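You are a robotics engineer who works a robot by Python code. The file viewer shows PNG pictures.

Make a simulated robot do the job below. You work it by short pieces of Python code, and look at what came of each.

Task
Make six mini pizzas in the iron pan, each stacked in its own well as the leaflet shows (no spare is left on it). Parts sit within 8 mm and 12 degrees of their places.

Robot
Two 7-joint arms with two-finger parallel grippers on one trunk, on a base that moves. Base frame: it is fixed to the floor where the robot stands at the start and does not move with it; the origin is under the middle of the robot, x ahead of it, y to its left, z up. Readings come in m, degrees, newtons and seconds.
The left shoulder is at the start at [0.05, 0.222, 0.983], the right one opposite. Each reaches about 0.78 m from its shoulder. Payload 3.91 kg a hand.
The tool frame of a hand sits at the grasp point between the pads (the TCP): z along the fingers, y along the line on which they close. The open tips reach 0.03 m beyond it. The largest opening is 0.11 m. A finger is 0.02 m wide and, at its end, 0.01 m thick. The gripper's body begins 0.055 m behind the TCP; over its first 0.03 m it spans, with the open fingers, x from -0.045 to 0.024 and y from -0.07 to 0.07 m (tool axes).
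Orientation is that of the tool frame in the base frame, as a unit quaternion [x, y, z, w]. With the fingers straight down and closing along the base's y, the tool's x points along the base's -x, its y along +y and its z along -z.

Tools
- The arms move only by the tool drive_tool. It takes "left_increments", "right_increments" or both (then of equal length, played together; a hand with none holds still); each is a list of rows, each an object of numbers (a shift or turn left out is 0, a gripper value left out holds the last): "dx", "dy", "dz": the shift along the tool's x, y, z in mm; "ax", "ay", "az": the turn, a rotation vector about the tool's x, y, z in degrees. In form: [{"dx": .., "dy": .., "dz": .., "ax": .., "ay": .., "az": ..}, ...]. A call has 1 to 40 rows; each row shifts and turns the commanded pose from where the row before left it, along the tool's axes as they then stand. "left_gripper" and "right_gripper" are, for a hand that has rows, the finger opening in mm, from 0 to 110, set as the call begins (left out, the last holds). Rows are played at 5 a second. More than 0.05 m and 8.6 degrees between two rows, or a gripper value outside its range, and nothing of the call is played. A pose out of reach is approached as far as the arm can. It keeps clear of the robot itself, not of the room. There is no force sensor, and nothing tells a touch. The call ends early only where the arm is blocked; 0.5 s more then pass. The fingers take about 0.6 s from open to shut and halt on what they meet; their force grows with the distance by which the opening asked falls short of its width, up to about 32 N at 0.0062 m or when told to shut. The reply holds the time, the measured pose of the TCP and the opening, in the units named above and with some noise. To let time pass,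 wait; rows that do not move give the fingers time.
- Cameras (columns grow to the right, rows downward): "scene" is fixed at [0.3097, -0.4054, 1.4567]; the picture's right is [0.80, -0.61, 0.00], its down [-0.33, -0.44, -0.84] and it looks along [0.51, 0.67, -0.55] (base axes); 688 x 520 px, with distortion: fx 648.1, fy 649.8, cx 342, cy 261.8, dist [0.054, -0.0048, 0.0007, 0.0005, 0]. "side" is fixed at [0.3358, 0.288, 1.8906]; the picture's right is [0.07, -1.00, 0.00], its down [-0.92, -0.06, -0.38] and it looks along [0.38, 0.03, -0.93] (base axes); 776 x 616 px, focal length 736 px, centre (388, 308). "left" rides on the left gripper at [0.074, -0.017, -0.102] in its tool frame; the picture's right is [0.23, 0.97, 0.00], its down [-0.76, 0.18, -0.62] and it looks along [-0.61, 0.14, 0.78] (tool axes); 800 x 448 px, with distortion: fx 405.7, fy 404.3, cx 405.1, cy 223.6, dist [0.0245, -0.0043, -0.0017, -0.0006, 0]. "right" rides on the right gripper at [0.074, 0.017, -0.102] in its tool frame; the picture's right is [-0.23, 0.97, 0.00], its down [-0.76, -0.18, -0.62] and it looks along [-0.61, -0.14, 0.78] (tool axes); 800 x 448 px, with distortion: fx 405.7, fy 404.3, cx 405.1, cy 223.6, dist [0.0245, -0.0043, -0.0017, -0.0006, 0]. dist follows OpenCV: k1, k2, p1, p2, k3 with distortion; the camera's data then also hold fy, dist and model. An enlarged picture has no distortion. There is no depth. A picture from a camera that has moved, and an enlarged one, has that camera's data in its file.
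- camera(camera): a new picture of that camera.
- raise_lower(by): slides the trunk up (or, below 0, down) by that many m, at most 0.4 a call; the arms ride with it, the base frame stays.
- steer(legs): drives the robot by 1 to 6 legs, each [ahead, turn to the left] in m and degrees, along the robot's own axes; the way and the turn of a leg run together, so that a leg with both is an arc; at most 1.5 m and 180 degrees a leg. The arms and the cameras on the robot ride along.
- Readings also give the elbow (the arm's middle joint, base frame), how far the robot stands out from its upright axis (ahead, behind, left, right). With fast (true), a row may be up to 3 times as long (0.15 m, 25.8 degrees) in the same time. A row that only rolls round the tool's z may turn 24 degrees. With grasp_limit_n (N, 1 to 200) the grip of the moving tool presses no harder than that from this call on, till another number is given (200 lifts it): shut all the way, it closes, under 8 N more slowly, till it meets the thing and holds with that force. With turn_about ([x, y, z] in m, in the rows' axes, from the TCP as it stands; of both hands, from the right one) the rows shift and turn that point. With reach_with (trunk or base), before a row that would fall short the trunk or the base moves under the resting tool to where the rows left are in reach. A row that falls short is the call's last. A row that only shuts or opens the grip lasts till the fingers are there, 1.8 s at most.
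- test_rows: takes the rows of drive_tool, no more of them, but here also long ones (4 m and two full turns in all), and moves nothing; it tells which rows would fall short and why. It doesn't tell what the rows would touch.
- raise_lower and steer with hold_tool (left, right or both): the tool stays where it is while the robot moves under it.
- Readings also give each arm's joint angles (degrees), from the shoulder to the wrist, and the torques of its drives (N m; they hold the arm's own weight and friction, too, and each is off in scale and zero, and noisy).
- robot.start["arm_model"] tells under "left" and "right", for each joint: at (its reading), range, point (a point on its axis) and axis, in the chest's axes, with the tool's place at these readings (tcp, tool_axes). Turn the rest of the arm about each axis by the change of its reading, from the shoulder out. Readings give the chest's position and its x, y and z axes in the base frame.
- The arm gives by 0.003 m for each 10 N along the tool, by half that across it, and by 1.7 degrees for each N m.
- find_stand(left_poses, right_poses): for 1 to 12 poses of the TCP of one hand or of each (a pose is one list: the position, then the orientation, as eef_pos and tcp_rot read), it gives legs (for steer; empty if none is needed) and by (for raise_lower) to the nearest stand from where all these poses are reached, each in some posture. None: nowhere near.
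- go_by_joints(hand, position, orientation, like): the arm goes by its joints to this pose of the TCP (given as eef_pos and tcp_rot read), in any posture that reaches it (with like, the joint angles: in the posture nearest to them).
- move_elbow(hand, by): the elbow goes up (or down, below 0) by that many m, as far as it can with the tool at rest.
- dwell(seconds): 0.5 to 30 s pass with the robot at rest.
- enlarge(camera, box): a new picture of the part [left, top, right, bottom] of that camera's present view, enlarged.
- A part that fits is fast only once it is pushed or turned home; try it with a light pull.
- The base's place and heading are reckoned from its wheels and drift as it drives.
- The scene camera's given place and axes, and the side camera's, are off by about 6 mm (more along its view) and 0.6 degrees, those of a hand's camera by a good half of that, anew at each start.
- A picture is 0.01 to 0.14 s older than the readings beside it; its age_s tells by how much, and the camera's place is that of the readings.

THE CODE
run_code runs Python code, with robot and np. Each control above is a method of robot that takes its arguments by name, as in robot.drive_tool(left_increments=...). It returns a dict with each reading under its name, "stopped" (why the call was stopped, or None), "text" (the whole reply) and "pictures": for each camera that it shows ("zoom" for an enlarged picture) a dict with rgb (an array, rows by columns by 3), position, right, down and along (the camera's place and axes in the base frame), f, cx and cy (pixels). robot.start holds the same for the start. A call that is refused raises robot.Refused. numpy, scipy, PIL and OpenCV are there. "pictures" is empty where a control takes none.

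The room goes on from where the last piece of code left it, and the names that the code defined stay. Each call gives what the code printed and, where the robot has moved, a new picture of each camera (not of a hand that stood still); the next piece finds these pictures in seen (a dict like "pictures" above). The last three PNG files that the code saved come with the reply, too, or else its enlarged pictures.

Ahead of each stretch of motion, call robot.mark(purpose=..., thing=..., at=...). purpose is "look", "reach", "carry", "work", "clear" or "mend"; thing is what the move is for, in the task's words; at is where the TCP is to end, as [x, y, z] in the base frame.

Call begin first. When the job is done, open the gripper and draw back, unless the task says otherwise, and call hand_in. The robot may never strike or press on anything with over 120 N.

Request:
begin()

```text
The code runs in /workdir/runs/start0.
time_s: 0.0
left_eef_pos: [0.3457, 0.2605, 1.132]
left_tcp_rot: [-0.001, 1.0, 0.0, 0.001]
left_gripper_width: 0.1099
left_joint angles: [-11.9, 141.7, 44.2, 87.1, 142.4, -108.2, 32.9]
left_joint torques: [7.75, 4.23, 3.86, -4.45, -0.08, -0.11, -0.04]
left_elbow: [0.1113, 0.3952, 1.2163]
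right_eef_pos: [0.4032, -0.0062, 1.1127]
right_tcp_rot: [0.0, 1.0, 0.0, 0.0]
right_gripper_width: 0.1099
right_joint angles: [128.6, 5.8, -83.6, 61.8, -58.2, 115.2, -114.5]
right_joint torques: [11.8, 1.69, 4.36, -2.27, 0.03, 0.0, -0.09]
right_elbow: [0.2809, -0.2343, 1.169]
trunk travel left (down, up): [-0.225, 0.257]
robot x, y, heading: [0.0004, 0.0036, -0.1]
stands out: [0.448, 0.293, 0.47, 0.298]
chest position: [-0.0007, -0.0001, 0.9835]
chest axes: [[1.0, 0.0, 0.0], [0.0, 1.0, 0.0], [0.0, 0.0, 1.0]]
at 0 s; pictures: scene, right, left, side
```

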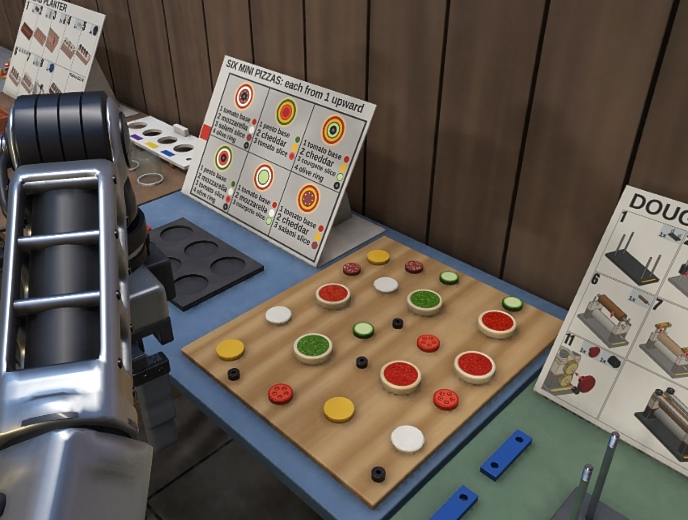

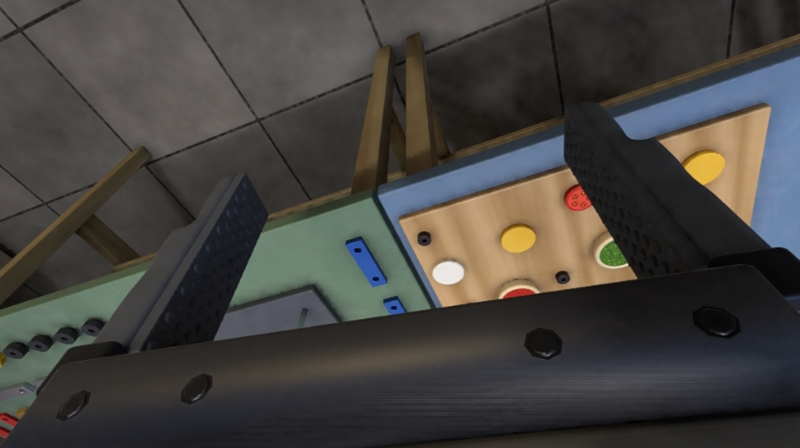

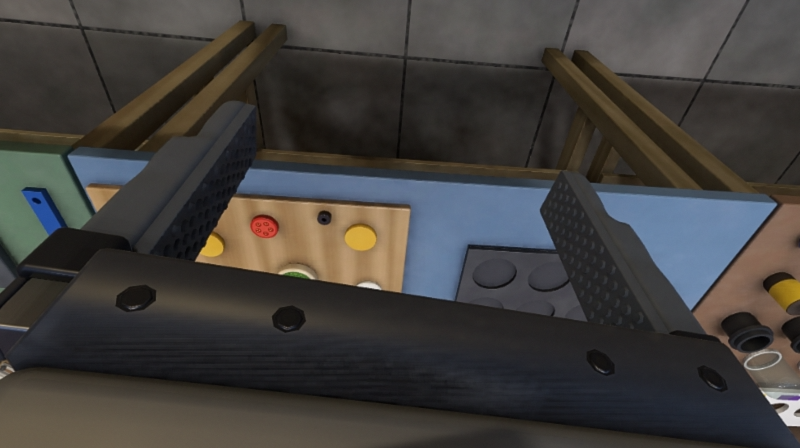

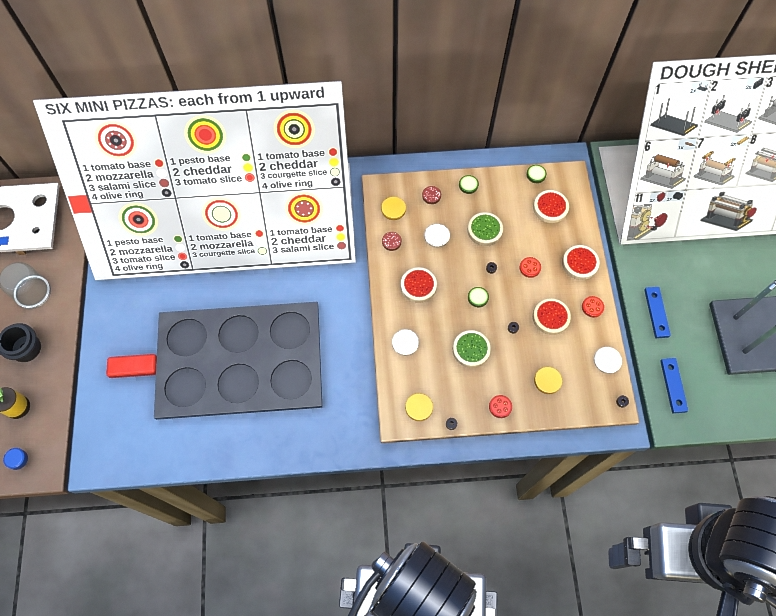

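```python
from PIL import Image
import pickle
print(robot.start.keys())
print(robot.start['arm_model'])
for k,p in robot.start['pictures'].items():
    print(k,{a:(b if a!='rgb' else b.shape) for a,b in p.items()})
Z={}
r=robot.enlarge(camera='side',box=[30,75,370,290]); Z['leaf']=r['pictures']['zoom']
print(r['text'])
print({a:(b if a!='rgb' else b.shape) for a,b in Z['leaf'].items()})
r=robot.enlarge(camera='side',box=[90,280,340,440]); Z['pan']=r['pictures']['zoom']
r=robot.enlarge(camera='side',box=[350,150,650,450]); Z['board']=r['pictures']['zoom']
```

```text
dict_keys(['stopped', 'text', 'time_s', 'left_eef_pos', 'left_tcp_rot', 'left_gripper_width', 'left_joint angles', 'left_joint torques', 'left_elbow', 'right_eef_pos', 'right_tcp_rot', 'right_gripper_width', 'right_joint angles', 'right_joint torques', 'right_elbow', 'trunk travel left (down, up)', 'robot x, y, heading', 'stands out', 'chest position', 'chest axes', 'pictures', 'arm_model'])
{'left': {'at': [-11.89, 141.67, 44.16, 87.13, 142.44, -108.2, 32.89], 'range': [[-66.0, 170.0], [-23.0, 147.0], [-147.0, 147.0], [2.0, 144.0], [-164.0, 164.0], [-115.0, 115.0], [-172.0, 172.0]], 'point': [[0.05, 0.1578, 0.0], [0.05, 0.2222, 0.0], [0.0644, 0.2776, 0.0685], [0.1139, 0.3959, 0.234], [0.1899, 0.3614, 0.2779], [0.3462, 0.2605, 0.3392], [0.3462, 0.2605, 0.2842]], 'axis': [[0.0, -1.0, 0.0], [0.9786, 0.0, -0.206], [-0.1616, -0.6201, -0.7677], [0.5901, 0.5628, -0.5789], [-0.7981, 0.5148, -0.313], [-0.542, -0.8404, -0.0002], [-0.0007, 0.0002, 1.0]], 'slides': [False, False, False, False, False, False, False], 'tcp': [0.3463, 0.2605, 0.1492], 'tool_axes': [[-1.0, -0.0013, -0.0007], [-0.0013, 1.0, -0.0002], [0.0007, -0.0002, -1.0]]}, 'right': {'at': [128.59, 5.84, -83.6, 61.85, -58.25, 115.16, -114.49], 'range': [[-66.0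, 170.0], [-23.0, 147.0], [-147.0, 147.0], [2.0, 144.0], [-164.0, 164.0], [-115.0, 115.0], [-172.0, 172.0]], 'point': [[0.05, -0.1578, 0.0], [0.05, -0.2222, 0.0], [0.1194, -0.2313, 0.0554], [0.2816, -0.2328, 0.1877], [0.3298, -0.168, 0.2364], [0.4033, -0.0067, 0.3197], [0.4033, -0.0067, 0.2647]], 'axis': [[0.0, -1.0, 0.0], [0.6238, 0.0, -0.7816], [0.7776, -0.1018, 0.6205], [-0.6287, -0.111, 0.7697], [0.3753, 0.8236, 0.4253], [-0.91, 0.4146, 0.0001], [-0.0001, 0.0002, -1.0]], 'slides': [False, False, False, False, False, False, False], 'tcp': [0.4033, -0.0067, 0.1297], 'tool_axes': [[-1.0, 0.0, 0.0001], [0.0, 1.0, 0.0002], [-0.0001, 0.0002, -1.0]]}}
scene {'position': array([ 0.3097, -0.4054,  1.4567]), 'right': array([ 0.7956, -0.6058,  0.    ]), 'down': array([-0.3315, -0.4353, -0.837 ]), 'along': array([ 0.5071,  0.666 , -0.5471]), 'f': 648.1, 'cx': 342.0, 'cy': 261.8, 'fy': 649.8, 'dist': array([ 0.054 , -0.0048,  0.0007,  0.0005,  0.    ]), 'model': 'radial', 'age_s': 0.068, 'rgb': (520, 688, 3)}
right {'position': array([0.3296, 0.0092, 1.2152]), 'right': array([ 2.269e-01,  9.740e-01, -1.000e-04]), 'down': array([ 0.7616, -0.1774,  0.6234]), 'along': array([ 0.6072, -0.1415, -0.7819]), 'f': 405.7, 'cx': 405.1, 'cy': 223.6, 'fy': 404.3, 'dist': array([ 0.0245, -0.0043, -0.0017, -0.0006,  0.    ]), 'model': 'radial', 'age_s': 0.034, 'rgb': (448, 800, 3)}
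left {'position': array([0.2723, 0.2432, 1.2341]), 'right': array([-0.2303,  0.9731, -0.0012]), 'down': array([0.7606, 0.1807, 0.6235]), 'along': array([ 0.607 ,  0.1427, -0.7818]), 'f': 405.7, 'cx': 405.1, 'cy': 223.6, 'fy': 404.3, 'dist': array([ 0.0245, -0.0043, -0.0017, -0.0006,  0.    ]), 'model': 'radial', 'age_s': 0.022, 'rgb': (448, 800, 3)}
side {'position': array([0.3358, 0.288 , 1.8906]), 'right': array([ 0.0692, -0.9976,  0.    ]), 'down': array([-0.9235, -0.064 , -0.3783]), 'along': array([ 0.3774,  0.0262, -0.9257]), 'f': 736.3, 'cx': 388.0, 'cy': 308.0, 'age_s': 0.091, 'rgb': (616, 776, 3)}
2.28 times; it has an f, cx and cy of its own
{'position': array([0.3358, 0.288 , 1.8906]), 'right': array([ 0.0692, -0.9976,  0.    ]), 'down': array([-0.9235, -0.064 , -0.3783]), 'along': array([ 0.3774,  0.0262, -0.9257]), 'f': 1680.5, 'cx': 817.1, 'cy': 594.4, 'age_s': 0.091, 'rgb': (616, 776, 3)}
at 0 s; pictures: 002_zoom.png, 003_zoom.png, 004_zoom.png
```

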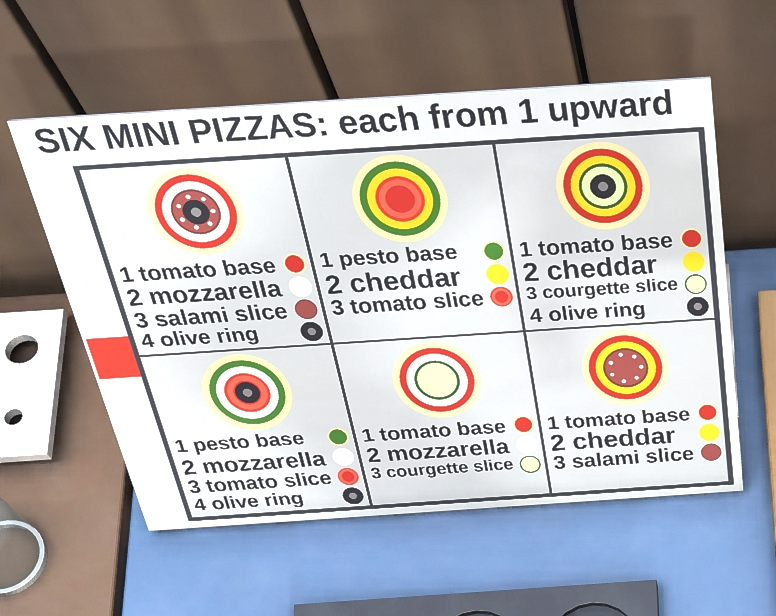

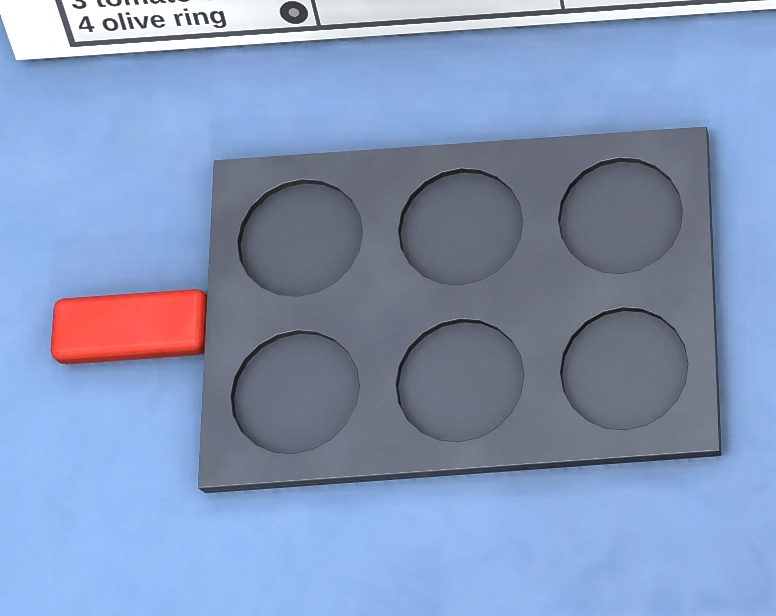

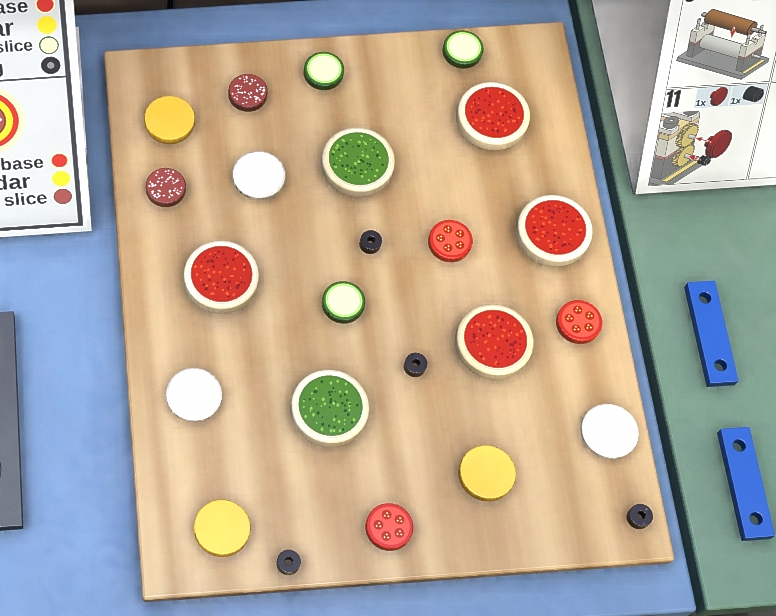

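```python
import cv2
from scipy.spatial.transform import Rotation as Rot
from scipy.optimize import least_squares
def ray(p,uv):
    u,v=uv
    fy=p.get('fy',p['f'])
    if 'dist' in p and p['dist'] is not None:
        K=np.array([[p['f'],0,p['cx']],[0,fy,p['cy']],[0,0,1]])
        n=cv2.undistortPoints(np.array([[[u,v]]],float),K,np.array(p['dist'],float))[0,0]
    else:
        n=[(u-p['cx'])/p['f'],(v-p['cy'])/fy]
    d=n[0]*np.array(p['right'])+n[1]*np.array(p['down'])+np.array(p['along'])
    return np.array(p['position']),d/np.linalg.norm(d)
def onz(p,uv,z):
    o,d=ray(p,uv); return o+d*(z-o[2])/d[2]
def proj(p,X):
    X=np.atleast_2d(X)-np.array(p['position'])
    c=np.stack([X@np.array(p['right']),X@np.array(p['down']),X@np.array(p['along'])],1)
    x,y=c[:,0]/c[:,2],c[:,1]/c[:,2]
    if 'dist' in p and p['dist'] is not None:
        k1,k2,p1,p2,k3=p['dist']; r2=x*x+y*y; g=1+k1*r2+k2*r2**2+k3*r2**3
        x,y=x*g+2*p1*x*y+p2*(r2+2*x*x), y*g+p1*(r2+2*y*y)+2*p2*x*y
    return np.stack([p['f']*x+p['cx'],p.get('fy',p['f'])*y+p['cy']],1)
def tri(obs):
    A=np.zeros((3,3));b=np.zeros(3);rs=[ray(p,uv) for p,uv in obs]
    for o,d in rs:
        M=np.eye(3)-np.outer(d,d);A+=M;b+=M@o
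    X=np.linalg.solve(A,b)
    return X,[round(float(np.linalg.norm(np.cross(X-o,d)))*1000,1) for o,d in rs]
S=robot.start['pictures']
pts={'ched_nl':((419,406),(230,348),(360,236),(704,166)),
'tom_n':((500,405),(280,392),(263,225),None),
'ched_nr':((548,379),(338,408),None,(518,238)),
'moz_r':((608,359),(407,437),None,(448,271)),
'ol_r':((622,400),(378,472),None,(424,238)),
'ol_l':((451,423),(233,372),(324,216),None),
'cour_fr':((536,173),(512,302),None,None),
'ched_f':((393,207),(378,256),None,None),
'bd_nl':((381,440),(181,350),(410,207),(770,104)),
'bd_nr':((638,422),(374,505),None,(400,217)),
}
for k,v in pts.items():
    obs=[(S[c],uv) for c,uv in zip(['side','scene','left','right'],v) if uv]
    X,e=tri(obs);print(k,X.round(4),e, tri(obs[:2])[0].round(4))
r=robot.enlarge(camera='scene',box=[170,230,570,520]); Z['sboard']=r['pictures']['zoom']
r=robot.enlarge(camera='scene',box=[130,200,290,320]); Z['span']=r['pictures']['zoom']
r=robot.enlarge(camera='scene',box=[360,330,510,445]); Z['sparts']=r['pictures']['zoom']
```

```text
ched_nl [0.6139 0.263  0.8404] [1.6, 1.4, 2.5, 2.4] [0.6137 0.2616 0.8411]
tom_n [0.6232 0.1437 0.8397] [0.5, 1.6, 1.1] [0.6233 0.1436 0.8409]
ched_nr [0.667  0.0715 0.8446] [2.8, 0.8, 3.3] [0.6671 0.0733 0.8418]
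moz_r [ 0.7037 -0.0186  0.8456] [3.2, 0.2, 3.3] [ 0.7045 -0.0165  0.8428]
ol_r [ 0.6421 -0.0368  0.8454] [3.8, 0.5, 3.9] [ 0.643  -0.0344  0.8422]
ol_l [0.5918 0.2151 0.8397] [1.2, 2.3, 1.7] [0.5918 0.2141 0.842 ]
cour_fr [1.0228 0.0887 0.8417] [0.3, 0.3] [1.0228 0.0887 0.8417]
ched_f [0.9429 0.3218 0.8398] [0.3, 0.3] [0.9429 0.3218 0.8398]
bd_nl [0.5618 0.3155 0.8296] [1.7, 1.3, 2.6, 3.0] [0.5616 0.3138 0.8295]
bd_nr [ 0.6147 -0.061   0.8336] [3.1, 2.0, 2.4] [ 0.6154 -0.0595  0.8321]
at 0 s; pictures: 005_zoom.png, 006_zoom.png, 007_zoom.png
```

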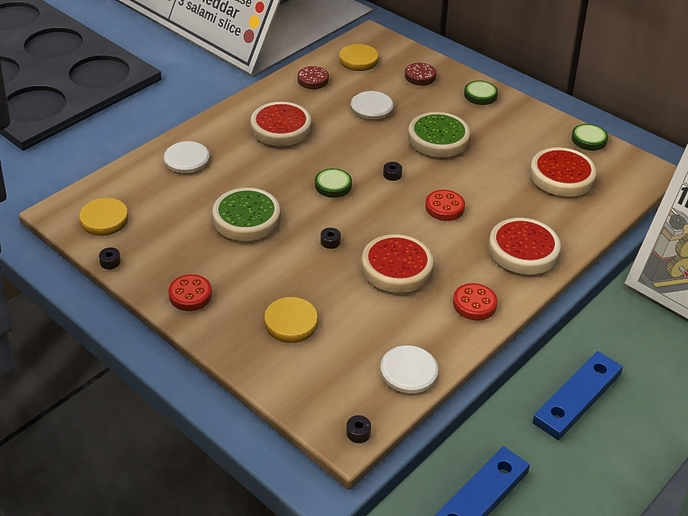

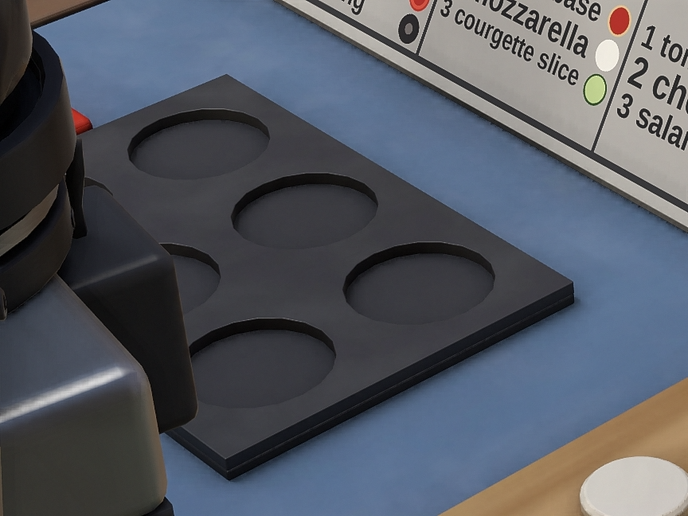

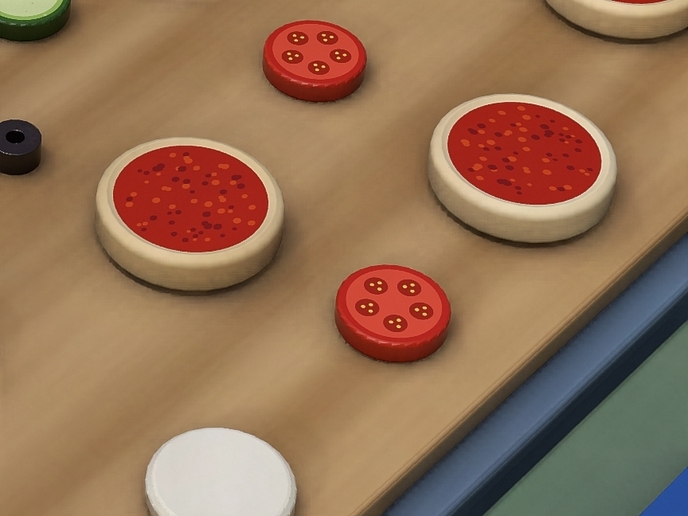

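```python
for nm,c,uv in [('L legA','left',(243,24)),('L legB','left',(279,30)),('L legC','left',(550,53)),('L legD','left',(581,56)),('R legA','right',(385,49)),('R legB','right',(414,38)),
   ('S 1','side',(187,523)),('S 2','side',(222,521)),('S 3','side',(520,498)),('S 4','side',(547,494))]:
    print(nm,onz(S[c],uv,0).round(3))
for uv in [(68,491),(650,447),(588,142),(95,279),(355,262)]:
    print(uv,onz(S['side'],uv,0.822).round(3))
print('leaflet top R',tri([(S['side'],(341,82)),(S['scene'],(377,104))]))
print('leaflet top L',tri([(S['side'],(33,98)),(S['scene'],(227,54))]))
print('leaflet bot R',tri([(S['side'],(355,262)),(S['scene'],(316,267))]))
print('leaflet bot L',tri([(S['side'],(95,279)),(S['scene'],(182,218))]))
print('leaflet2 top L',tri([(S['side'],(654,62)),(S['scene'],(627,185))]))
print('leaflet2 bot L',tri([(S['side'],(621,243)),(S['scene'],(534,390))]))
print('pan FR',tri([(Z['pan'],(707,127)),(Z['span'],(574,282))]))
print('pan FL',tri([(Z['pan'],(214,160)),(Z['span'],(227,74))]))
print('pan NR',tri([(Z['pan'],(720,451)),(Z['span'],(227,459))]))
r=robot.enlarge(camera='side',box=[60,430,700,616])
r=robot.enlarge(camera='left',box=[60,0,800,220])
r=robot.enlarge(camera='right',box=[250,0,600,240])
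```

```text
L legA [ 0.644 -0.132  0.   ]
L legB [ 0.636 -0.035  0.   ]
L legC [0.518 0.731 0.   ]
L legD [0.505 0.822 0.   ]
R legA [ 0.642 -0.122  0.   ]
R legB [ 0.632 -0.036  0.   ]
S 1 [0.498 0.799 0.   ]
S 2 [0.509 0.713 0.   ]
S 3 [ 0.616 -0.025  0.   ]
S 4 [ 0.63  -0.092  0.   ]
(68, 491) [0.459 0.753 0.822]
(650, 447) [ 0.58  -0.077  0.822]
(588, 142) [ 1.104 -0.005  0.822]
(95, 279) [0.789 0.787 0.822]
(355, 262) [0.848 0.377 0.822]
leaflet top R (array([0.99278694, 0.39698926, 1.08217673]), [1.2, 1.2])
leaflet top L (array([0.93716644, 0.80728   , 1.08234014]), [0.9, 0.9])
leaflet bot R (array([0.84642659, 0.37614724, 0.82636931]), [0.9, 0.9])
leaflet bot L (array([0.808338  , 0.82433622, 0.74437175]), [12.7, 12.7])
leaflet2 top L (array([ 1.05352034, -0.02766558,  1.08277569]), [0.7, 0.7])
leaflet2 bot L (array([ 0.90770455, -0.04964386,  0.82845477]), [0.4, 0.4])
pan FR (array([0.77153136, 0.4276459 , 0.83214493]), [1.1, 1.1])
pan FL (array([0.73657714, 0.67151409, 0.83174493]), [0.8, 0.8])
pan NR (array([0.60676632, 0.40392443, 0.8320977 ]), [1.8, 1.8])
at 0 s; pictures: 008_zoom.png, 009_zoom.png, 010_zoom.png
```

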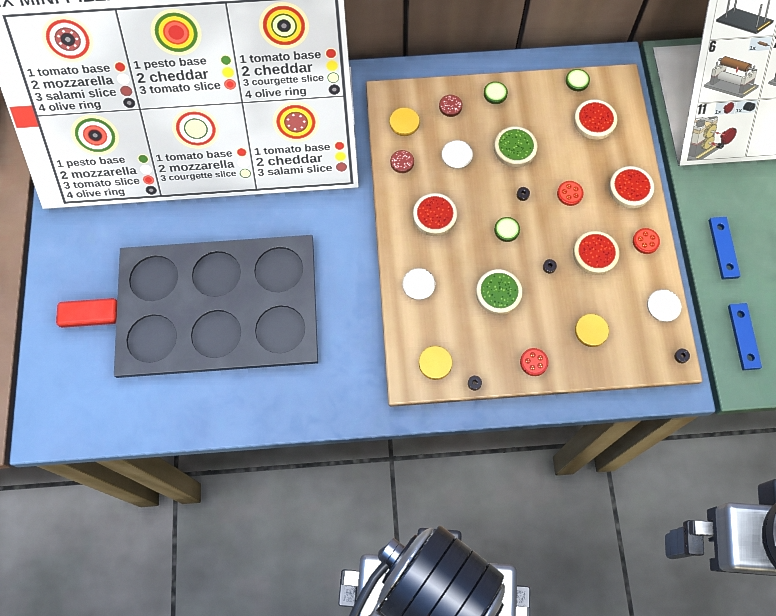

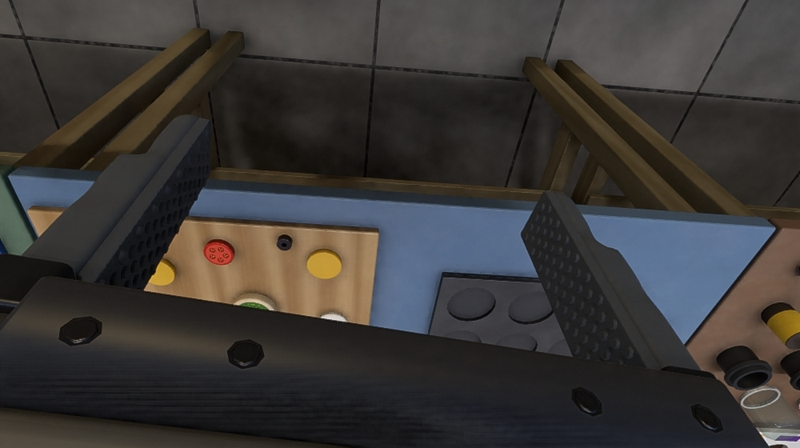

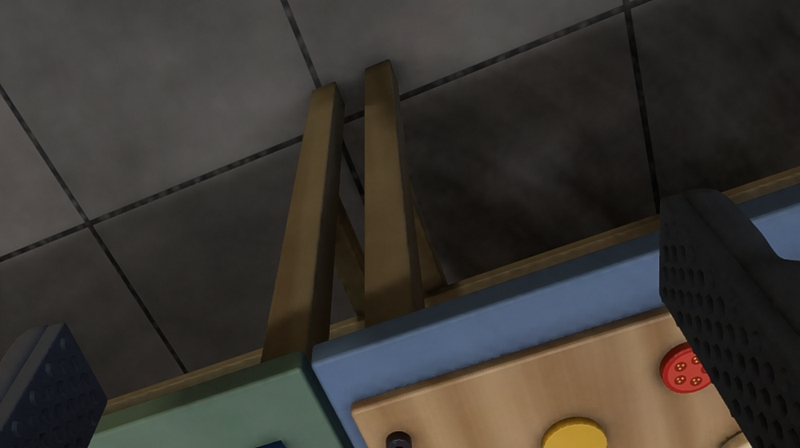

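```python
side_uv={'baseT1':(419,283),'baseT2':(552,314),'baseT3':(581,260),'baseT4':(551,205),'baseP1':(472,347),'baseP2':(485,227),
'moz1':(405,341),'moz2':(608,359),'moz3':(437,234),'ched1':(419,406),'ched2':(548,379),'ched3':(393,207),
'sal1':(391,240),'sal2':(431,194),'tom1':(500,405),'tom2':(593,305),'tom3':(530,266),
'cour1':(478,296),'cour2':(469,184),'cour3':(536,173),'ol1':(451,423),'ol2':(622,400),'ol3':(513,327),'ol4':(491,267)}
P0={k:onz(S['side'],uv,0.842) for k,uv in side_uv.items()}
ZZ={}
for k,X in P0.items():
    ZZ[k]={}
    for c,(w,h) in (('side',(130,103)),('scene',(115,87))):
        u,v=proj(S[c],X)[0]
        ZZ[k][c]=robot.enlarge(camera=c,box=[int(u-w/2),int(v-h/2),int(u-w/2)+w,int(v-h/2)+h])['pictures']['zoom']
def crop(p,X,s=150):
    u,v=proj(p,X)[0]; im=Image.fromarray(p['rgb']); return np.array(im.crop((int(u-s),int(v-s),int(u+s),int(v+s))))
ks=['baseT1','moz1','ched1','sal1','tom1','cour1','ol3','baseP1']
for c in ('side','scene'):
    t=[crop(ZZ[k][c],P0[k]) for k in ks]
    Image.fromarray(np.vstack([np.hstack(t[:4]),np.hstack(t[4:])])).save(f'm_{c}.png')
print({k:v.round(3).tolist() for k,v in P0.items()})
```

```text
{'baseT1': [0.809, 0.272, 0.842], 'baseT2': [0.771, 0.066, 0.842], 'baseT3': [0.866, 0.019, 0.842], 'baseT4': [0.963, 0.065, 0.842], 'baseP1': [0.709, 0.187, 0.842], 'baseP2': [0.915, 0.172, 0.842], 'moz1': [0.711, 0.288, 0.842], 'moz2': [0.704, -0.016, 0.842], 'moz3': [0.897, 0.248, 0.842], 'ched1': [0.612, 0.262, 0.842], 'ched2': [0.666, 0.074, 0.842], 'ched3': [0.941, 0.322, 0.842], 'sal1': [0.881, 0.321, 0.842], 'sal2': [0.97, 0.261, 0.842], 'tom1': [0.622, 0.144, 0.842], 'tom2': [0.79, 0.003, 0.842], 'tom3': [0.85, 0.099, 0.842], 'cour1': [0.793, 0.18, 0.842], 'cour2': [0.993, 0.199, 0.842], 'cour3': [1.022, 0.089,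 0.842], 'ol1': [0.59, 0.214, 0.842], 'ol2': [0.642, -0.034, 0.842], 'ol3': [0.745, 0.126, 0.842], 'ol4': [0.844, 0.161, 0.842]}
at 0 s; pictures: m_side.png, m_scene.png
```

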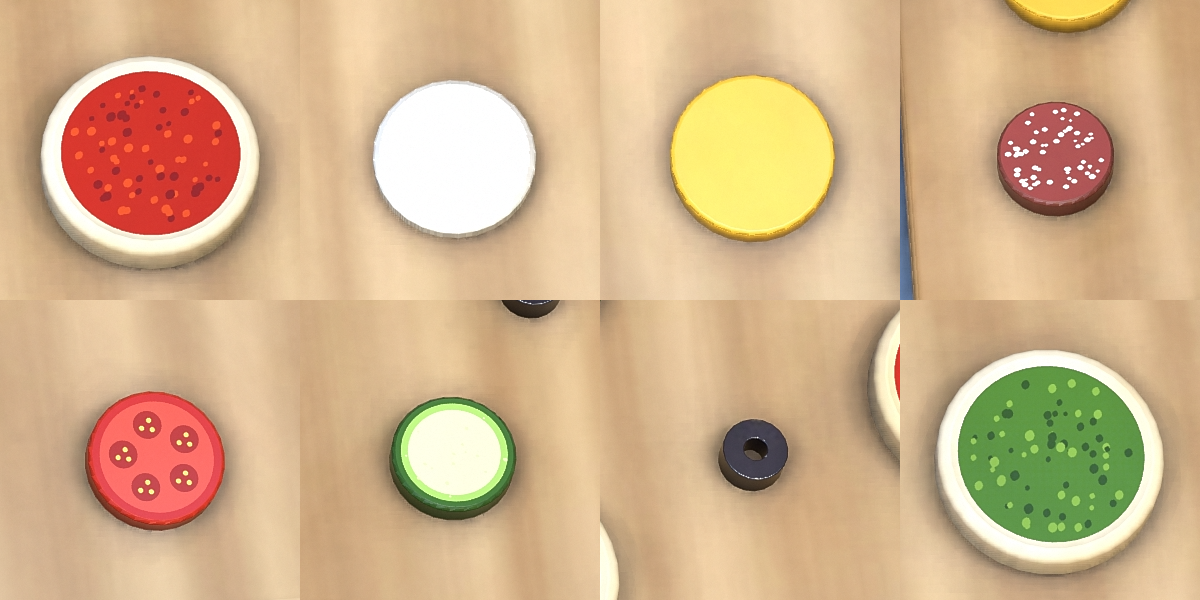

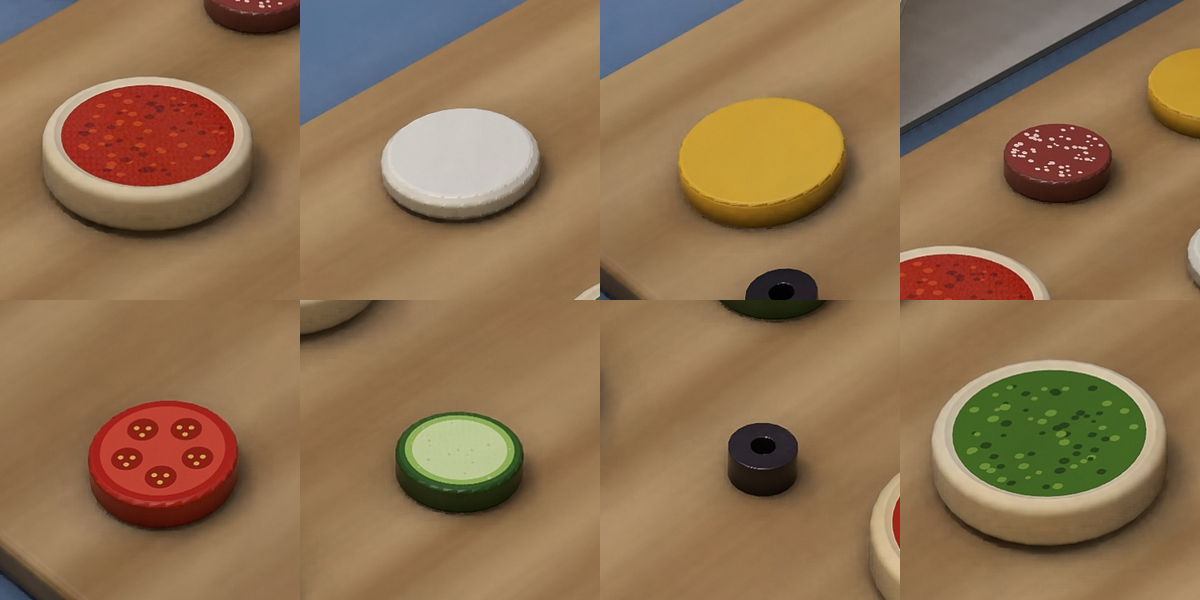

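```python
from scipy.ndimage import map_coordinates, gaussian_filter
TH=np.linspace(0,2*np.pi,180,endpoint=False)
def cylpts(x,y,z0,r,h,f):
    prof=[]
    for a in np.linspace(0,np.pi/2,4):
        prof+= [(r-f+f*np.cos(a),h-f+f*np.sin(a)),(r-f+f*np.cos(a),f-f*np.sin(a))]
    return np.vstack([np.stack([x+rr*np.cos(TH),y+rr*np.sin(TH),np.full_like(TH,z0+zz)],1) for rr,zz in prof])
ANG=np.linspace(0,2*np.pi,72,endpoint=False); NRM=np.stack([np.cos(ANG),np.sin(ANG)],1)
def support(p,pts):
    uv=proj(p,pts); d=uv@NRM.T; i=d.argmax(0); return uv[i],d.max(0)
def feat(p,sig=0.8,wl=0.35):
    lab=cv2.cvtColor(p['rgb'].astype(np.float32)/255,cv2.COLOR_RGB2LAB)
    lab[...,0]*=wl
    return np.stack([gaussian_filter(lab[...,i],sig) for i in range(3)],2)
def edges(F,uv,nrm,w):
    t=np.arange(-w,w+.01,0.25); out=[];st=[]
    Pp=uv[:,None,:]+t[None,:,None]*nrm[:,None,:]
    v=np.stack([map_coordinates(F[...,i],[Pp[...,1],Pp[...,0]],order=1,mode='nearest') for i in range(3)],2)
    g=np.linalg.norm(v[:,4:]-v[:,:-4],axis=2); tt=t[2:-2]
    g=g*np.exp(-0.5*(tt/(1.5*w))**2)
    i=g.argmax(1)
    return uv+tt[i][:,None]*nrm, g.max(1)
def fitcyl(p,x,y,ztop,r,h,f,free=('x','y','r','h'),ws=(14,8,4,3),mask=None):
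    F=feat(p); q=dict(x=x,y=y,ztop=ztop,r=r,h=h)
    def pts(q): return cylpts(q['x'],q['y'],q['ztop']-q['h'],q['r'],q['h'],f)
    for w in ws:
        uv,_=support(p,pts(q)); e,g=edges(F,uv,NRM,w); d=(e*NRM).sum(1)
        ok=np.ones(len(d),bool) if mask is None else mask(uv)
        def res(v):
            qq=dict(q);qq.update(dict(zip(free,v/1000))); return (support(p,pts(qq))[1]-d)[ok]
        s=least_squares(res,np.array([q[k] for k in free])*1000,loss='cauchy',f_scale=max(0.5,w/5),diff_step=None,x_scale=1.0)
        q.update(dict(zip(free,s.x/1000)))
    return q,float(np.median(abs(s.fun)))
dims0={'base':(0.0275,0.013,0.003),'moz':(0.020,0.007,0.002),'ched':(0.020,0.007,0.001),'sal':(0.015,0.007,0.001),'tom':(0.017,0.007,0.001),'cour':(0.016,0.007,0.001),'ol':(0.0087,0.009,0.0003)}
import re
def kind(k): return re.match('[a-z]+',k).group(0)
FIT={}
for k,X in P0.items():
    r,h,f=dims0[kind(k)]; zt=0.8325+h
    Xs=onz(S['side'],side_uv[k],zt-0.002)
    a,ea=fitcyl(ZZ[k]['side'],Xs[0],Xs[1],zt,r,h,f,free=('x','y','r'))
    b,eb=fitcyl(ZZ[k]['scene'],a['x'],a['y'],zt,a['r'],h,f,free=('x','y'),ws=(20,14))
    b,eb=fitcyl(ZZ[k]['scene'],b['x'],b['y'],zt,b['r'],h,f,ws=(8,4,3))
    FIT[k]=(a,b)
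    print(k,'side',np.round([a['x']*1000,a['y']*1000,a['r']*2000,ea],1),'scene',np.round([b['x']*1000,b['y']*1000,b['r']*2000,b['h']*1000,eb],1))
```

```text
baseT1 side [8.065e+02 2.725e+02 4.890e+01 8.000e-01] scene [810.7 276.4  47.6  18.1   0.9]
baseT2 side [770.8  67.5  51.2   0.8] scene [7.726e+02 7.030e+01 4.750e+01 1.930e+01 6.000e-01]
baseT3 side [8.637e+02 2.130e+01 5.280e+01 8.000e-01] scene [864.6  22.6  53.7  12.    1.2]
baseT4 side [9.597e+02 6.500e+01 5.270e+01 9.000e-01] scene [9.614e+02 6.540e+01 5.670e+01 9.700e+00 5.000e-01]
baseP1 side [708.5 187.   55.1   1.2] scene [ 7.052e+02  1.824e+02  5.570e+01 -5.000e-01  6.000e-01]
baseP2 side [9.116e+02 1.728e+02 5.310e+01 9.000e-01] scene [9.129e+02 1.714e+02 5.640e+01 1.010e+01 5.000e-01]
moz1 side [7.121e+02 2.875e+02 4.060e+01 5.000e-01] scene [7.145e+02 2.890e+02 4.110e+01 6.500e+00 2.000e-01]
moz2 side [705.  -18.3  40.5   0.9] scene [ 7.08e+02 -1.53e+01  4.12e+01  6.40e+00  2.00e-01]
moz3 side [898.3 247.5  40.    1. ] scene [8.998e+02 2.498e+02 4.080e+01 8.400e+00 3.000e-01]
ched1 side [6.123e+02 2.614e+02 4.030e+01 3.000e-01] scene [6.160e+02 2.639e+02 3.990e+01 8.200e+00 2.000e-01]
ched2 side [667.5  71.6  38.5   1.2] scene [6.704e+02 7.500e+01 3.990e+01 5.800e+00 2.000e-01]
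ched3 side [9.424e+02 3.209e+02 4.030e+01 4.000e-01] scene [9.450e+02 3.237e+02 3.960e+01 8.300e+00 3.000e-01]
sal1 side [8.817e+02 3.200e+02 3.150e+01 2.000e-01] scene [8.843e+02 3.222e+02 3.100e+01 8.000e+00 2.000e-01]
sal2 side [9.715e+02 2.599e+02 3.150e+01 2.000e-01] scene [9.738e+02 2.622e+02 3.110e+01 7.800e+00 2.000e-01]
tom1 side [622.  142.   32.4   0.7] scene [6.252e+02 1.446e+02 3.320e+01 7.500e+00 2.000e-01]
tom2 side [7.897e+02 1.400e+00 3.350e+01 2.000e-01] scene [7.933e+02 4.300e+00 3.320e+01 7.400e+00 2.000e-01]
tom3 side [8.507e+02 9.800e+01 3.350e+01 2.000e-01] scene [8.537e+02 1.006e+02 3.320e+01 7.400e+00 2.000e-01]
cour1 side [795.5 180.8  27.6   1. ] scene [7.984e+02 1.832e+02 2.780e+01 2.400e+00 4.000e-01]
cour2 side [9.941e+02 1.994e+02 2.910e+01 9.000e-01] scene [9.982e+02 2.020e+02 3.210e+01 7.700e+00 1.000e-01]
cour3 side [1.0238e+03 8.9000e+01 2.8800e+01 8.0000e-01] scene [1.0264e+03 9.2200e+01 2.7700e+01 9.7000e+00 5.0000e-01]
ol1 side [591.4 213.1  14.9   0.7] scene [5.939e+02 2.142e+02 1.640e+01 8.700e+00 2.000e-01]
ol2 side [ 6.411e+02 -3.620e+01  1.650e+01  2.000e-01] scene [ 6.45e+02 -3.42e+01  1.65e+01  8.70e+00  2.00e-01]
ol3 side [7.462e+02 1.245e+02 1.650e+01 2.000e-01] scene [7.492e+02 1.259e+02 1.650e+01 8.700e+00 2.000e-01]
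ol4 side [8.450e+02 1.593e+02 1.640e+01 2.000e-01] scene [847.5 160.9  16.4   8.8   0. ]
at 0 s; pictures: none, as the robot has not moved
```

```python
np.set_printoptions(suppress=True,linewidth=150)
A2=np.linspace(0,2*np.pi,72,endpoint=False)
def circ(x,y,z,r): return np.stack([x+r*np.cos(A2),y+r*np.sin(A2),np.full_like(A2,z)],1)
def circ_edges(p,F,x,y,z,r,w):
    uv=proj(p,circ(x,y,z,r)); t=np.roll(uv,-1,0)-np.roll(uv,1,0); n=np.stack([t[:,1],-t[:,0]],1); n/=np.linalg.norm(n,axis=1)[:,None]
    n*=np.sign(((uv-uv.mean(0))*n).sum(1))[:,None]
    e,g=edges(F,uv,n,w); return e,n,g
def fitcirc(p,x,y,z,r,ws=(14,8,4,3),wl=0.35,fixr=False,mask=None):
    F=feat(p,wl=wl)
    for w in ws:
        e,n,g=circ_edges(p,F,x,y,z,r,w)
        ok=np.ones(len(e),bool) if mask is None else mask(e)
        def res(v): return ((proj(p,circ(v[0]/1e3,v[1]/1e3,z,r if fixr else v[2]/1e3))-e)*n).sum(1)[ok]
        s=least_squares(res,np.array([x,y] if fixr else [x,y,r])*1e3,loss='cauchy',f_scale=max(.5,w/5))
        x,y=s.x[:2]/1e3
        if not fixr: r=s.x[2]/1e3
    return np.array([x,y,z]),r,float(np.median(abs(s.fun)))
CF={}
for k in P0:
    if kind(k) in('base','cour'):
        zt,r=(0.8445,0.023) if kind(k)=='base' else (0.840,0.0135)
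        Xs=onz(S['side'],np.array(side_uv[k])+[0.3,0],zt)
        a=fitcirc(ZZ[k]['side'],Xs[0],Xs[1],zt,r,ws=(12,8,4,3) if kind(k)=='base' else (6,4,3))
        b=fitcirc(ZZ[k]['scene'],a[0][0]+.003,a[0][1]+.0025,zt,a[1],ws=(10,6,4,3) if kind(k)=='base' else (5,4,3))
        CF[k]=(a,b)
        print(k,(a[0]*1e3).round(1),round(a[1]*2e3,1),round(a[2],2),'|',(b[0]*1e3).round(1),round(b[1]*2e3,1),round(b[2],2))
well_uv={'A1':(186,335),'A2':(238,332),'A3':(290,329),'B1':(185,386),'B2':(238,382),'B3':(291,378)}
WF={};ZW={}
for k,uv in well_uv.items():
    X=onz(S['side'],uv,0.832)
    ZW[k]=robot.enlarge(camera='side',box=[uv[0]-65,uv[1]-52,uv[0]+65,uv[1]+51])['pictures']['zoom']
    WF[k]=fitcirc(ZW[k],X[0],X[1],0.832,0.0315,wl=1)
    print(k,(WF[k][0]*1e3).round(1),round(WF[k][1]*2e3,1),round(WF[k][2],2))
def draw(p,curves,fn=None,scale=1):
    im=cv2.resize(p['rgb'],None,fx=scale,fy=scale,interpolation=cv2.INTER_CUBIC)
    for c in curves:
        for u,v in proj(p,c):
            if abs(u)<5000 and abs(v)<5000: cv2.circle(im,(int(round((u+.5)*scale-.5)),int(round((v+.5)*scale-.5))),1,(0,255,255),-1)
    if fn: Image.fromarray(im).save(fn)
    return im
draw(ZW['B2'],[circ(*WF[k][0],WF[k][1]) for k in WF],'w.png')
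Z['span2']=robot.enlarge(camera='scene',box=[165,235,280,322])['pictures']['zoom']
Image.fromarray(cv2.resize((255*(Z['span2']['rgb']/255.)**0.55).astype(np.uint8),None,fx=1.7,fy=1.7,interpolation=cv2.INTER_CUBIC)).save('w2.png')
```

```text
baseT1 [807.2 272.5 844.5] 46.7 0.24 | [810.4 276.  844.5] 46.7 0.24
baseT2 [768.4  66.1 844.5] 46.8 0.24 | [772.2  69.9 844.5] 46.8 0.03
baseT3 [864.   18.8 844.5] 46.7 0.03 | [867.5  22.7 844.5] 46.7 0.24
baseT4 [962.3  64.2 844.5] 46.7 0.13 | [965.3  68.2 844.5] 46.6 0.22
baseP1 [707.3 187.4 844.5] 46.8 0.01 | [711.  190.7 844.5] 46.8 0.23
baseP2 [913.3 170.8 844.5] 46.8 0.24 | [916.2 174.4 844.5] 46.7 0.22
cour1 [793.6 179.  840. ] 24.1 0.06 | [796.6 181.1 840. ] 24.0 0.04
cour2 [995.2 198.9 840. ] 25.8 0.58 | [999.8 201.7 840. ] 27.1 0.56
cour3 [1023.8   88.   840. ] 25.9 0.56 | [1027.6   90.8  840. ] 27.3 0.65
A1 [698.  621.6 832. ] 61.1 0.27
A2 [709.2 543.6 832. ] 61.1 0.26
A3 [720.5 465.7 832. ] 61.2 0.27
B1 [620.  610.5 832. ] 61.2 0.26
B2 [631.3 532.5 832. ] 61.2 0.27
B3 [642.5 454.5 832. ] 61.3 0.28
at 0 s; pictures: w.png, w2.png
```

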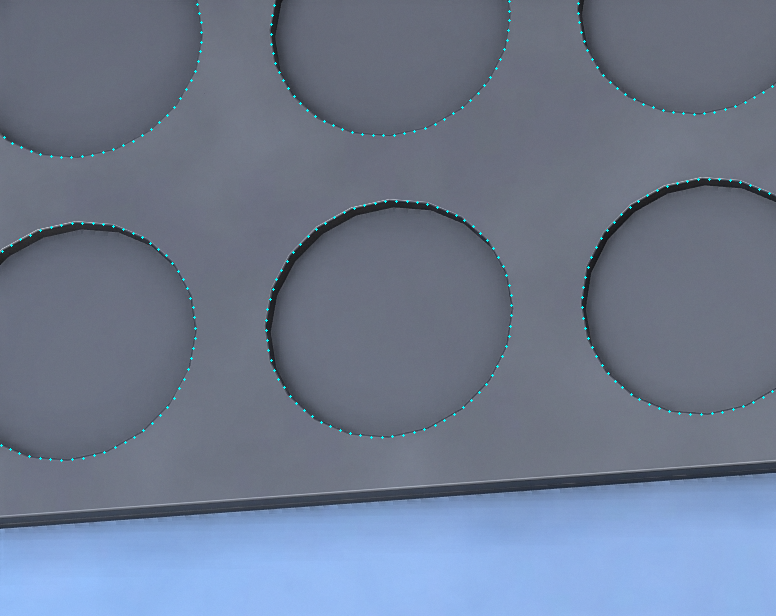

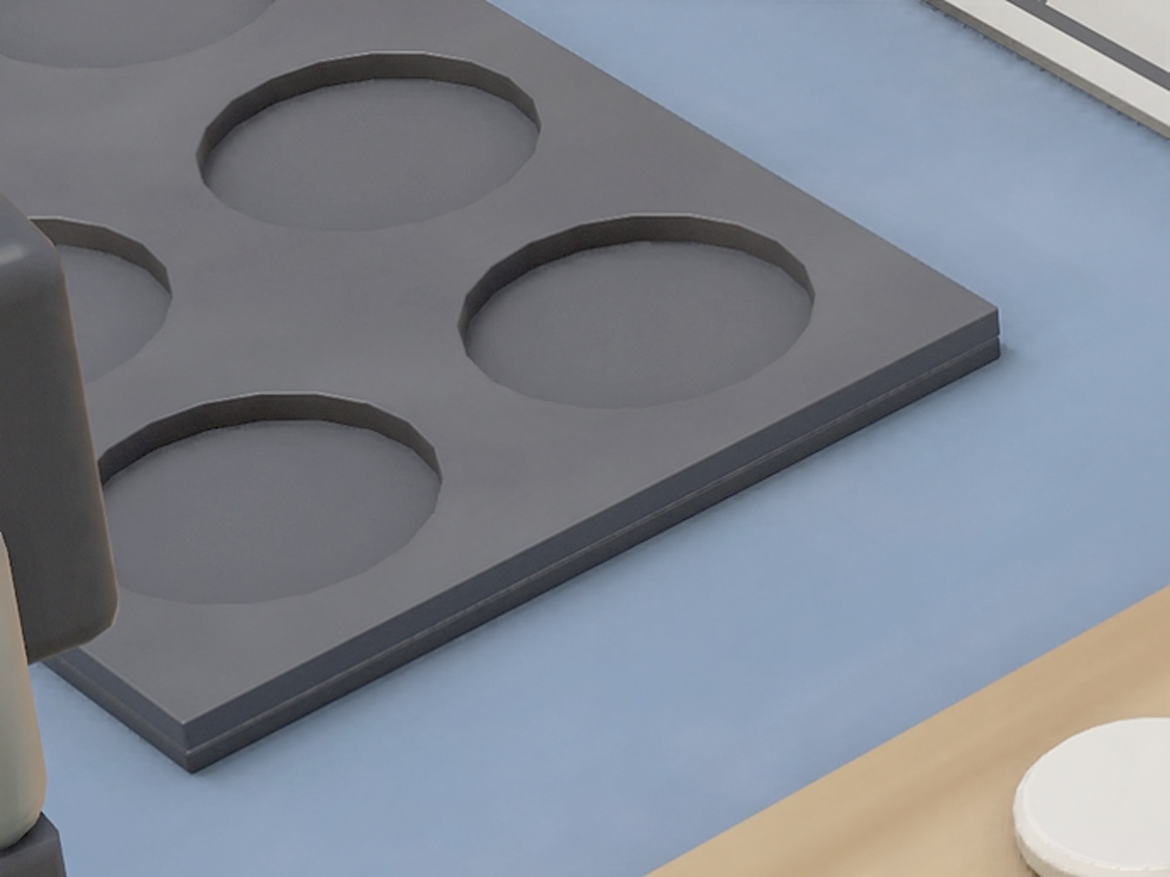

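```python
AM=robot.start['arm_model']['right']
def fk(q,AM=AM):
    R=np.eye(3);t=np.zeros(3);pts=[];axs=[]
    for i in range(7):
        a=np.array(AM['axis'][i]);p=np.array(AM['point'][i]);a=a/np.linalg.norm(a)
        pts.append(R@p+t);axs.append(R@a)
        Ri=Rot.from_rotvec(a*np.radians(q[i]-AM['at'][i])).as_matrix()
        t=R@(p-Ri@p)+t;R=R@Ri
    return R@np.array(AM['tcp'])+t,R@np.array(AM['tool_axes']).T,np.array(pts),np.array(axs)
def Rz(d): return Rot.from_euler('z',d,degrees=True).as_matrix()
R0=np.diag([-1.,1,-1])
def Rtool(psi): return Rz(psi)@R0
RG=np.array(AM['range'])
def ik(p,R,q0,n=60):
    q=np.array(q0,float);mid=RG.mean(1);hw=(RG[:,1]-RG[:,0])/2
    for it in range(n):
        t,Rc,pts,axs=fk(q)
        e=np.r_[p-t,Rot.from_matrix(R@Rc.T).as_rotvec()*.3]
        J=np.vstack([np.cross(axs,t-pts).T,axs.T*.3])
        Jp=J.T@np.linalg.inv(J@J.T+1e-4*np.eye(6))
        g=-((q-mid)/hw)**5*0.15*(it<n-10)
        dq=Jp@e+(np.eye(7)-Jp@J)@g
        dq*=min(1,0.25/max(1e-9,abs(dq).max()))
        q=np.clip(q+np.degrees(dq),RG[:,0],RG[:,1])
    t,Rc,pts,axs=fk(q)
    return q,np.linalg.norm(p-t)+.3*np.linalg.norm(Rot.from_matrix(R@Rc.T).as_rotvec()),pts
M={}
for k in P0:
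    if k in CF: M[k]=CF[k][0][0][:2].copy()
    else: M[k]=np.array([FIT[k][0]['x'],FIT[k][0]['y']])
for k in WF: M[k]=WF[k][0][:2].copy()
TA=8.2
def uv_(xy): return (Rz(-TA)[:2,:2]@np.array(xy)[:2])
def xy_(uv): return (Rz(TA)[:2,:2]@np.array(uv)[:2])
def evalstand(bxy,hd,cz,keys,psis={}):
    for k in keys:
        p=Rz(-hd)@(np.r_[M[k],0.865]-np.r_[bxy,cz]);psi=psis.get(k,50)
        q,e,pts=ik(p,Rtool(psi-hd),AM['at'])
        el=Rz(hd)@pts[3]+np.r_[bxy,cz]
        print(k.ljust(7),'d %.3f'%np.hypot(p[0]-.05,p[1]+.222),'err %.1f'%(e*1e3),q.round(0),'marg',np.minimum(q-RG[:,0],RG[:,1]-q).min().round(0),'elbow uvz',np.r_[uv_(el),el[2]].round(2))
keys=['A1','B1','B3','ched1','ched2','moz2','ol2','baseP1','baseT3','baseT4','cour2','sal2','ched3']
for buv,hd,cz in (((0.29,0.212),45,1.12),((0.29,0.212),45,1.18)):
    print(buv,hd,cz,xy_(buv)); evalstand(xy_(buv),hd,cz,keys,{'ched3':98,'moz2':20,'ol2':20,'baseT3':20,'baseT4':20})
r=robot.enlarge(camera='side',box=[596,470,776,616])
r=robot.enlarge(camera='scene',box=[0,80,260,520])
```

```text
(0.29, 0.212) 45 1.12 [0.25679777 0.25119495]
A1      d 0.551 err 0.0 [  85.    4.  -96.   46.  -89.   82. -143.] marg 27.0 elbow uvz [0.7  0.24 1.09]
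B1      d 0.510 err 0.0 [  87.    6.  -99.   65.  -89.   81. -126.] marg 29.0 elbow uvz [0.71 0.23 1.1 ]
B3      d 0.378 err 0.0 [  88.   37. -100.  106.  -94.   79. -116.] marg 36.0 elbow uvz [0.76 0.08 1.11]
ched1   d 0.210 err 0.0 [  76.   75.  -93.  144. -106.   83. -115.] marg 0.0 elbow uvz [ 0.71 -0.11  1.1 ]
ched2   d 0.226 err 0.0 [  49.  125.  -83.  141.  -98.   55. -165.] marg 3.0 elbow uvz [ 0.53 -0.21  1.22]
moz2    d 0.296 err 0.0 [  61.  132.  -94.  126.  -89.   58. -162.] marg 10.0 elbow uvz [ 0.47 -0.22  1.21]
ol2     d 0.254 err 0.0 [  47.  142.  -98.  135.  -88.   41. -166.] marg 5.0 elbow uvz [ 0.45 -0.19  1.27]
baseP1  d 0.265 err 0.0 [  67.   96.  -83.  133. -100.   76. -147.] marg 11.0 elbow uvz [ 0.63 -0.18  1.13]
baseT3  d 0.429 err 0.0 [  71.  104.  -89.   92.  -86.   73. -167.] marg 5.0 elbow uvz [ 0.6  -0.2   1.14]
baseT4  d 0.517 err 16.6 [  75.   82.  -86.   63.  -87.   80. -172.] marg 0.0 elbow uvz [ 0.68 -0.14  1.11]
cour2   d 0.550 err 141.1 [  81.   60.  -88.   47.  -89.   82. -172.] marg 0.0 elbow uvz [ 0.74 -0.04  1.09]
sal2    d 0.538 err 88.1 [  82.   57.  -90.   53.  -90.   82. -172.] marg 0.0 elbow uvz [ 0.75 -0.02  1.09]
ched3   d 0.529 err 289.4 [  83.   52.  -92.   58.  -90.   82. -172.] marg 0.0 elbow uvz [0.75 0.   1.1 ]
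(0.29, 0.212) 45 1.18 [0.25679777 0.25119495]
A1      d 0.551 err 0.0 [  79.    1.  -96.   39.  -93.   77. -146.] marg 24.0 elbow uvz [0.69 0.25 1.12]
B1      d 0.510 err 0.0 [  80.    5.  -99.   61.  -94.   76. -128.] marg 28.0 elbow uvz [0.7  0.24 1.12]
B3      d 0.378 err 0.0 [  80.   36. -101.  102. -102.   75. -116.] marg 40.0 elbow uvz [0.76 0.09 1.13]
ched1   d 0.210 err 0.0 [  64.   72.  -95.  139. -118.   77. -115.] marg 5.0 elbow uvz [ 0.71 -0.1   1.13]
ched2   d 0.226 err 0.0 [  32.  115.  -82.  136. -111.   42. -153.] marg 8.0 elbow uvz [ 0.59 -0.19  1.27]
moz2    d 0.296 err 0.0 [  47.  123.  -98.  122.  -93.   40. -156.] marg 16.0 elbow uvz [ 0.53 -0.21  1.28]
ol2     d 0.254 err 0.0 [  23.  127.  -97.  130. -104.   18. -145.] marg 14.0 elbow uvz [ 0.56 -0.18  1.33]
baseP1  d 0.265 err 0.0 [  58.   91.  -87.  128. -109.   67. -144.] marg 16.0 elbow uvz [ 0.65 -0.17  1.17]
baseT3  d 0.429 err 0.0 [  65.  100.  -94.   89.  -85.   61. -168.] marg 4.0 elbow uvz [ 0.62 -0.19  1.19]
baseT4  d 0.517 err 26.6 [  63.   79.  -83.   58.  -84.   71. -172.] marg 0.0 elbow uvz [ 0.69 -0.12  1.15]
cour2   d 0.550 err 156.4 [  72.   56.  -85.   40.  -88.   76. -172.] marg 0.0 elbow uvz [ 0.74 -0.02  1.13]
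sal2    d 0.538 err 100.5 [  74.   53.  -88.   47.  -90.   76. -172.] marg 0.0 elbow uvz [ 0.75 -0.01  1.13]
ched3   d 0.529 err 300.1 [  76.   49.  -92.   53.  -90.   75. -172.] marg 0.0 elbow uvz [0.75 0.02 1.13]
at 0 s; pictures: 066_zoom.png, 067_zoom.png
```

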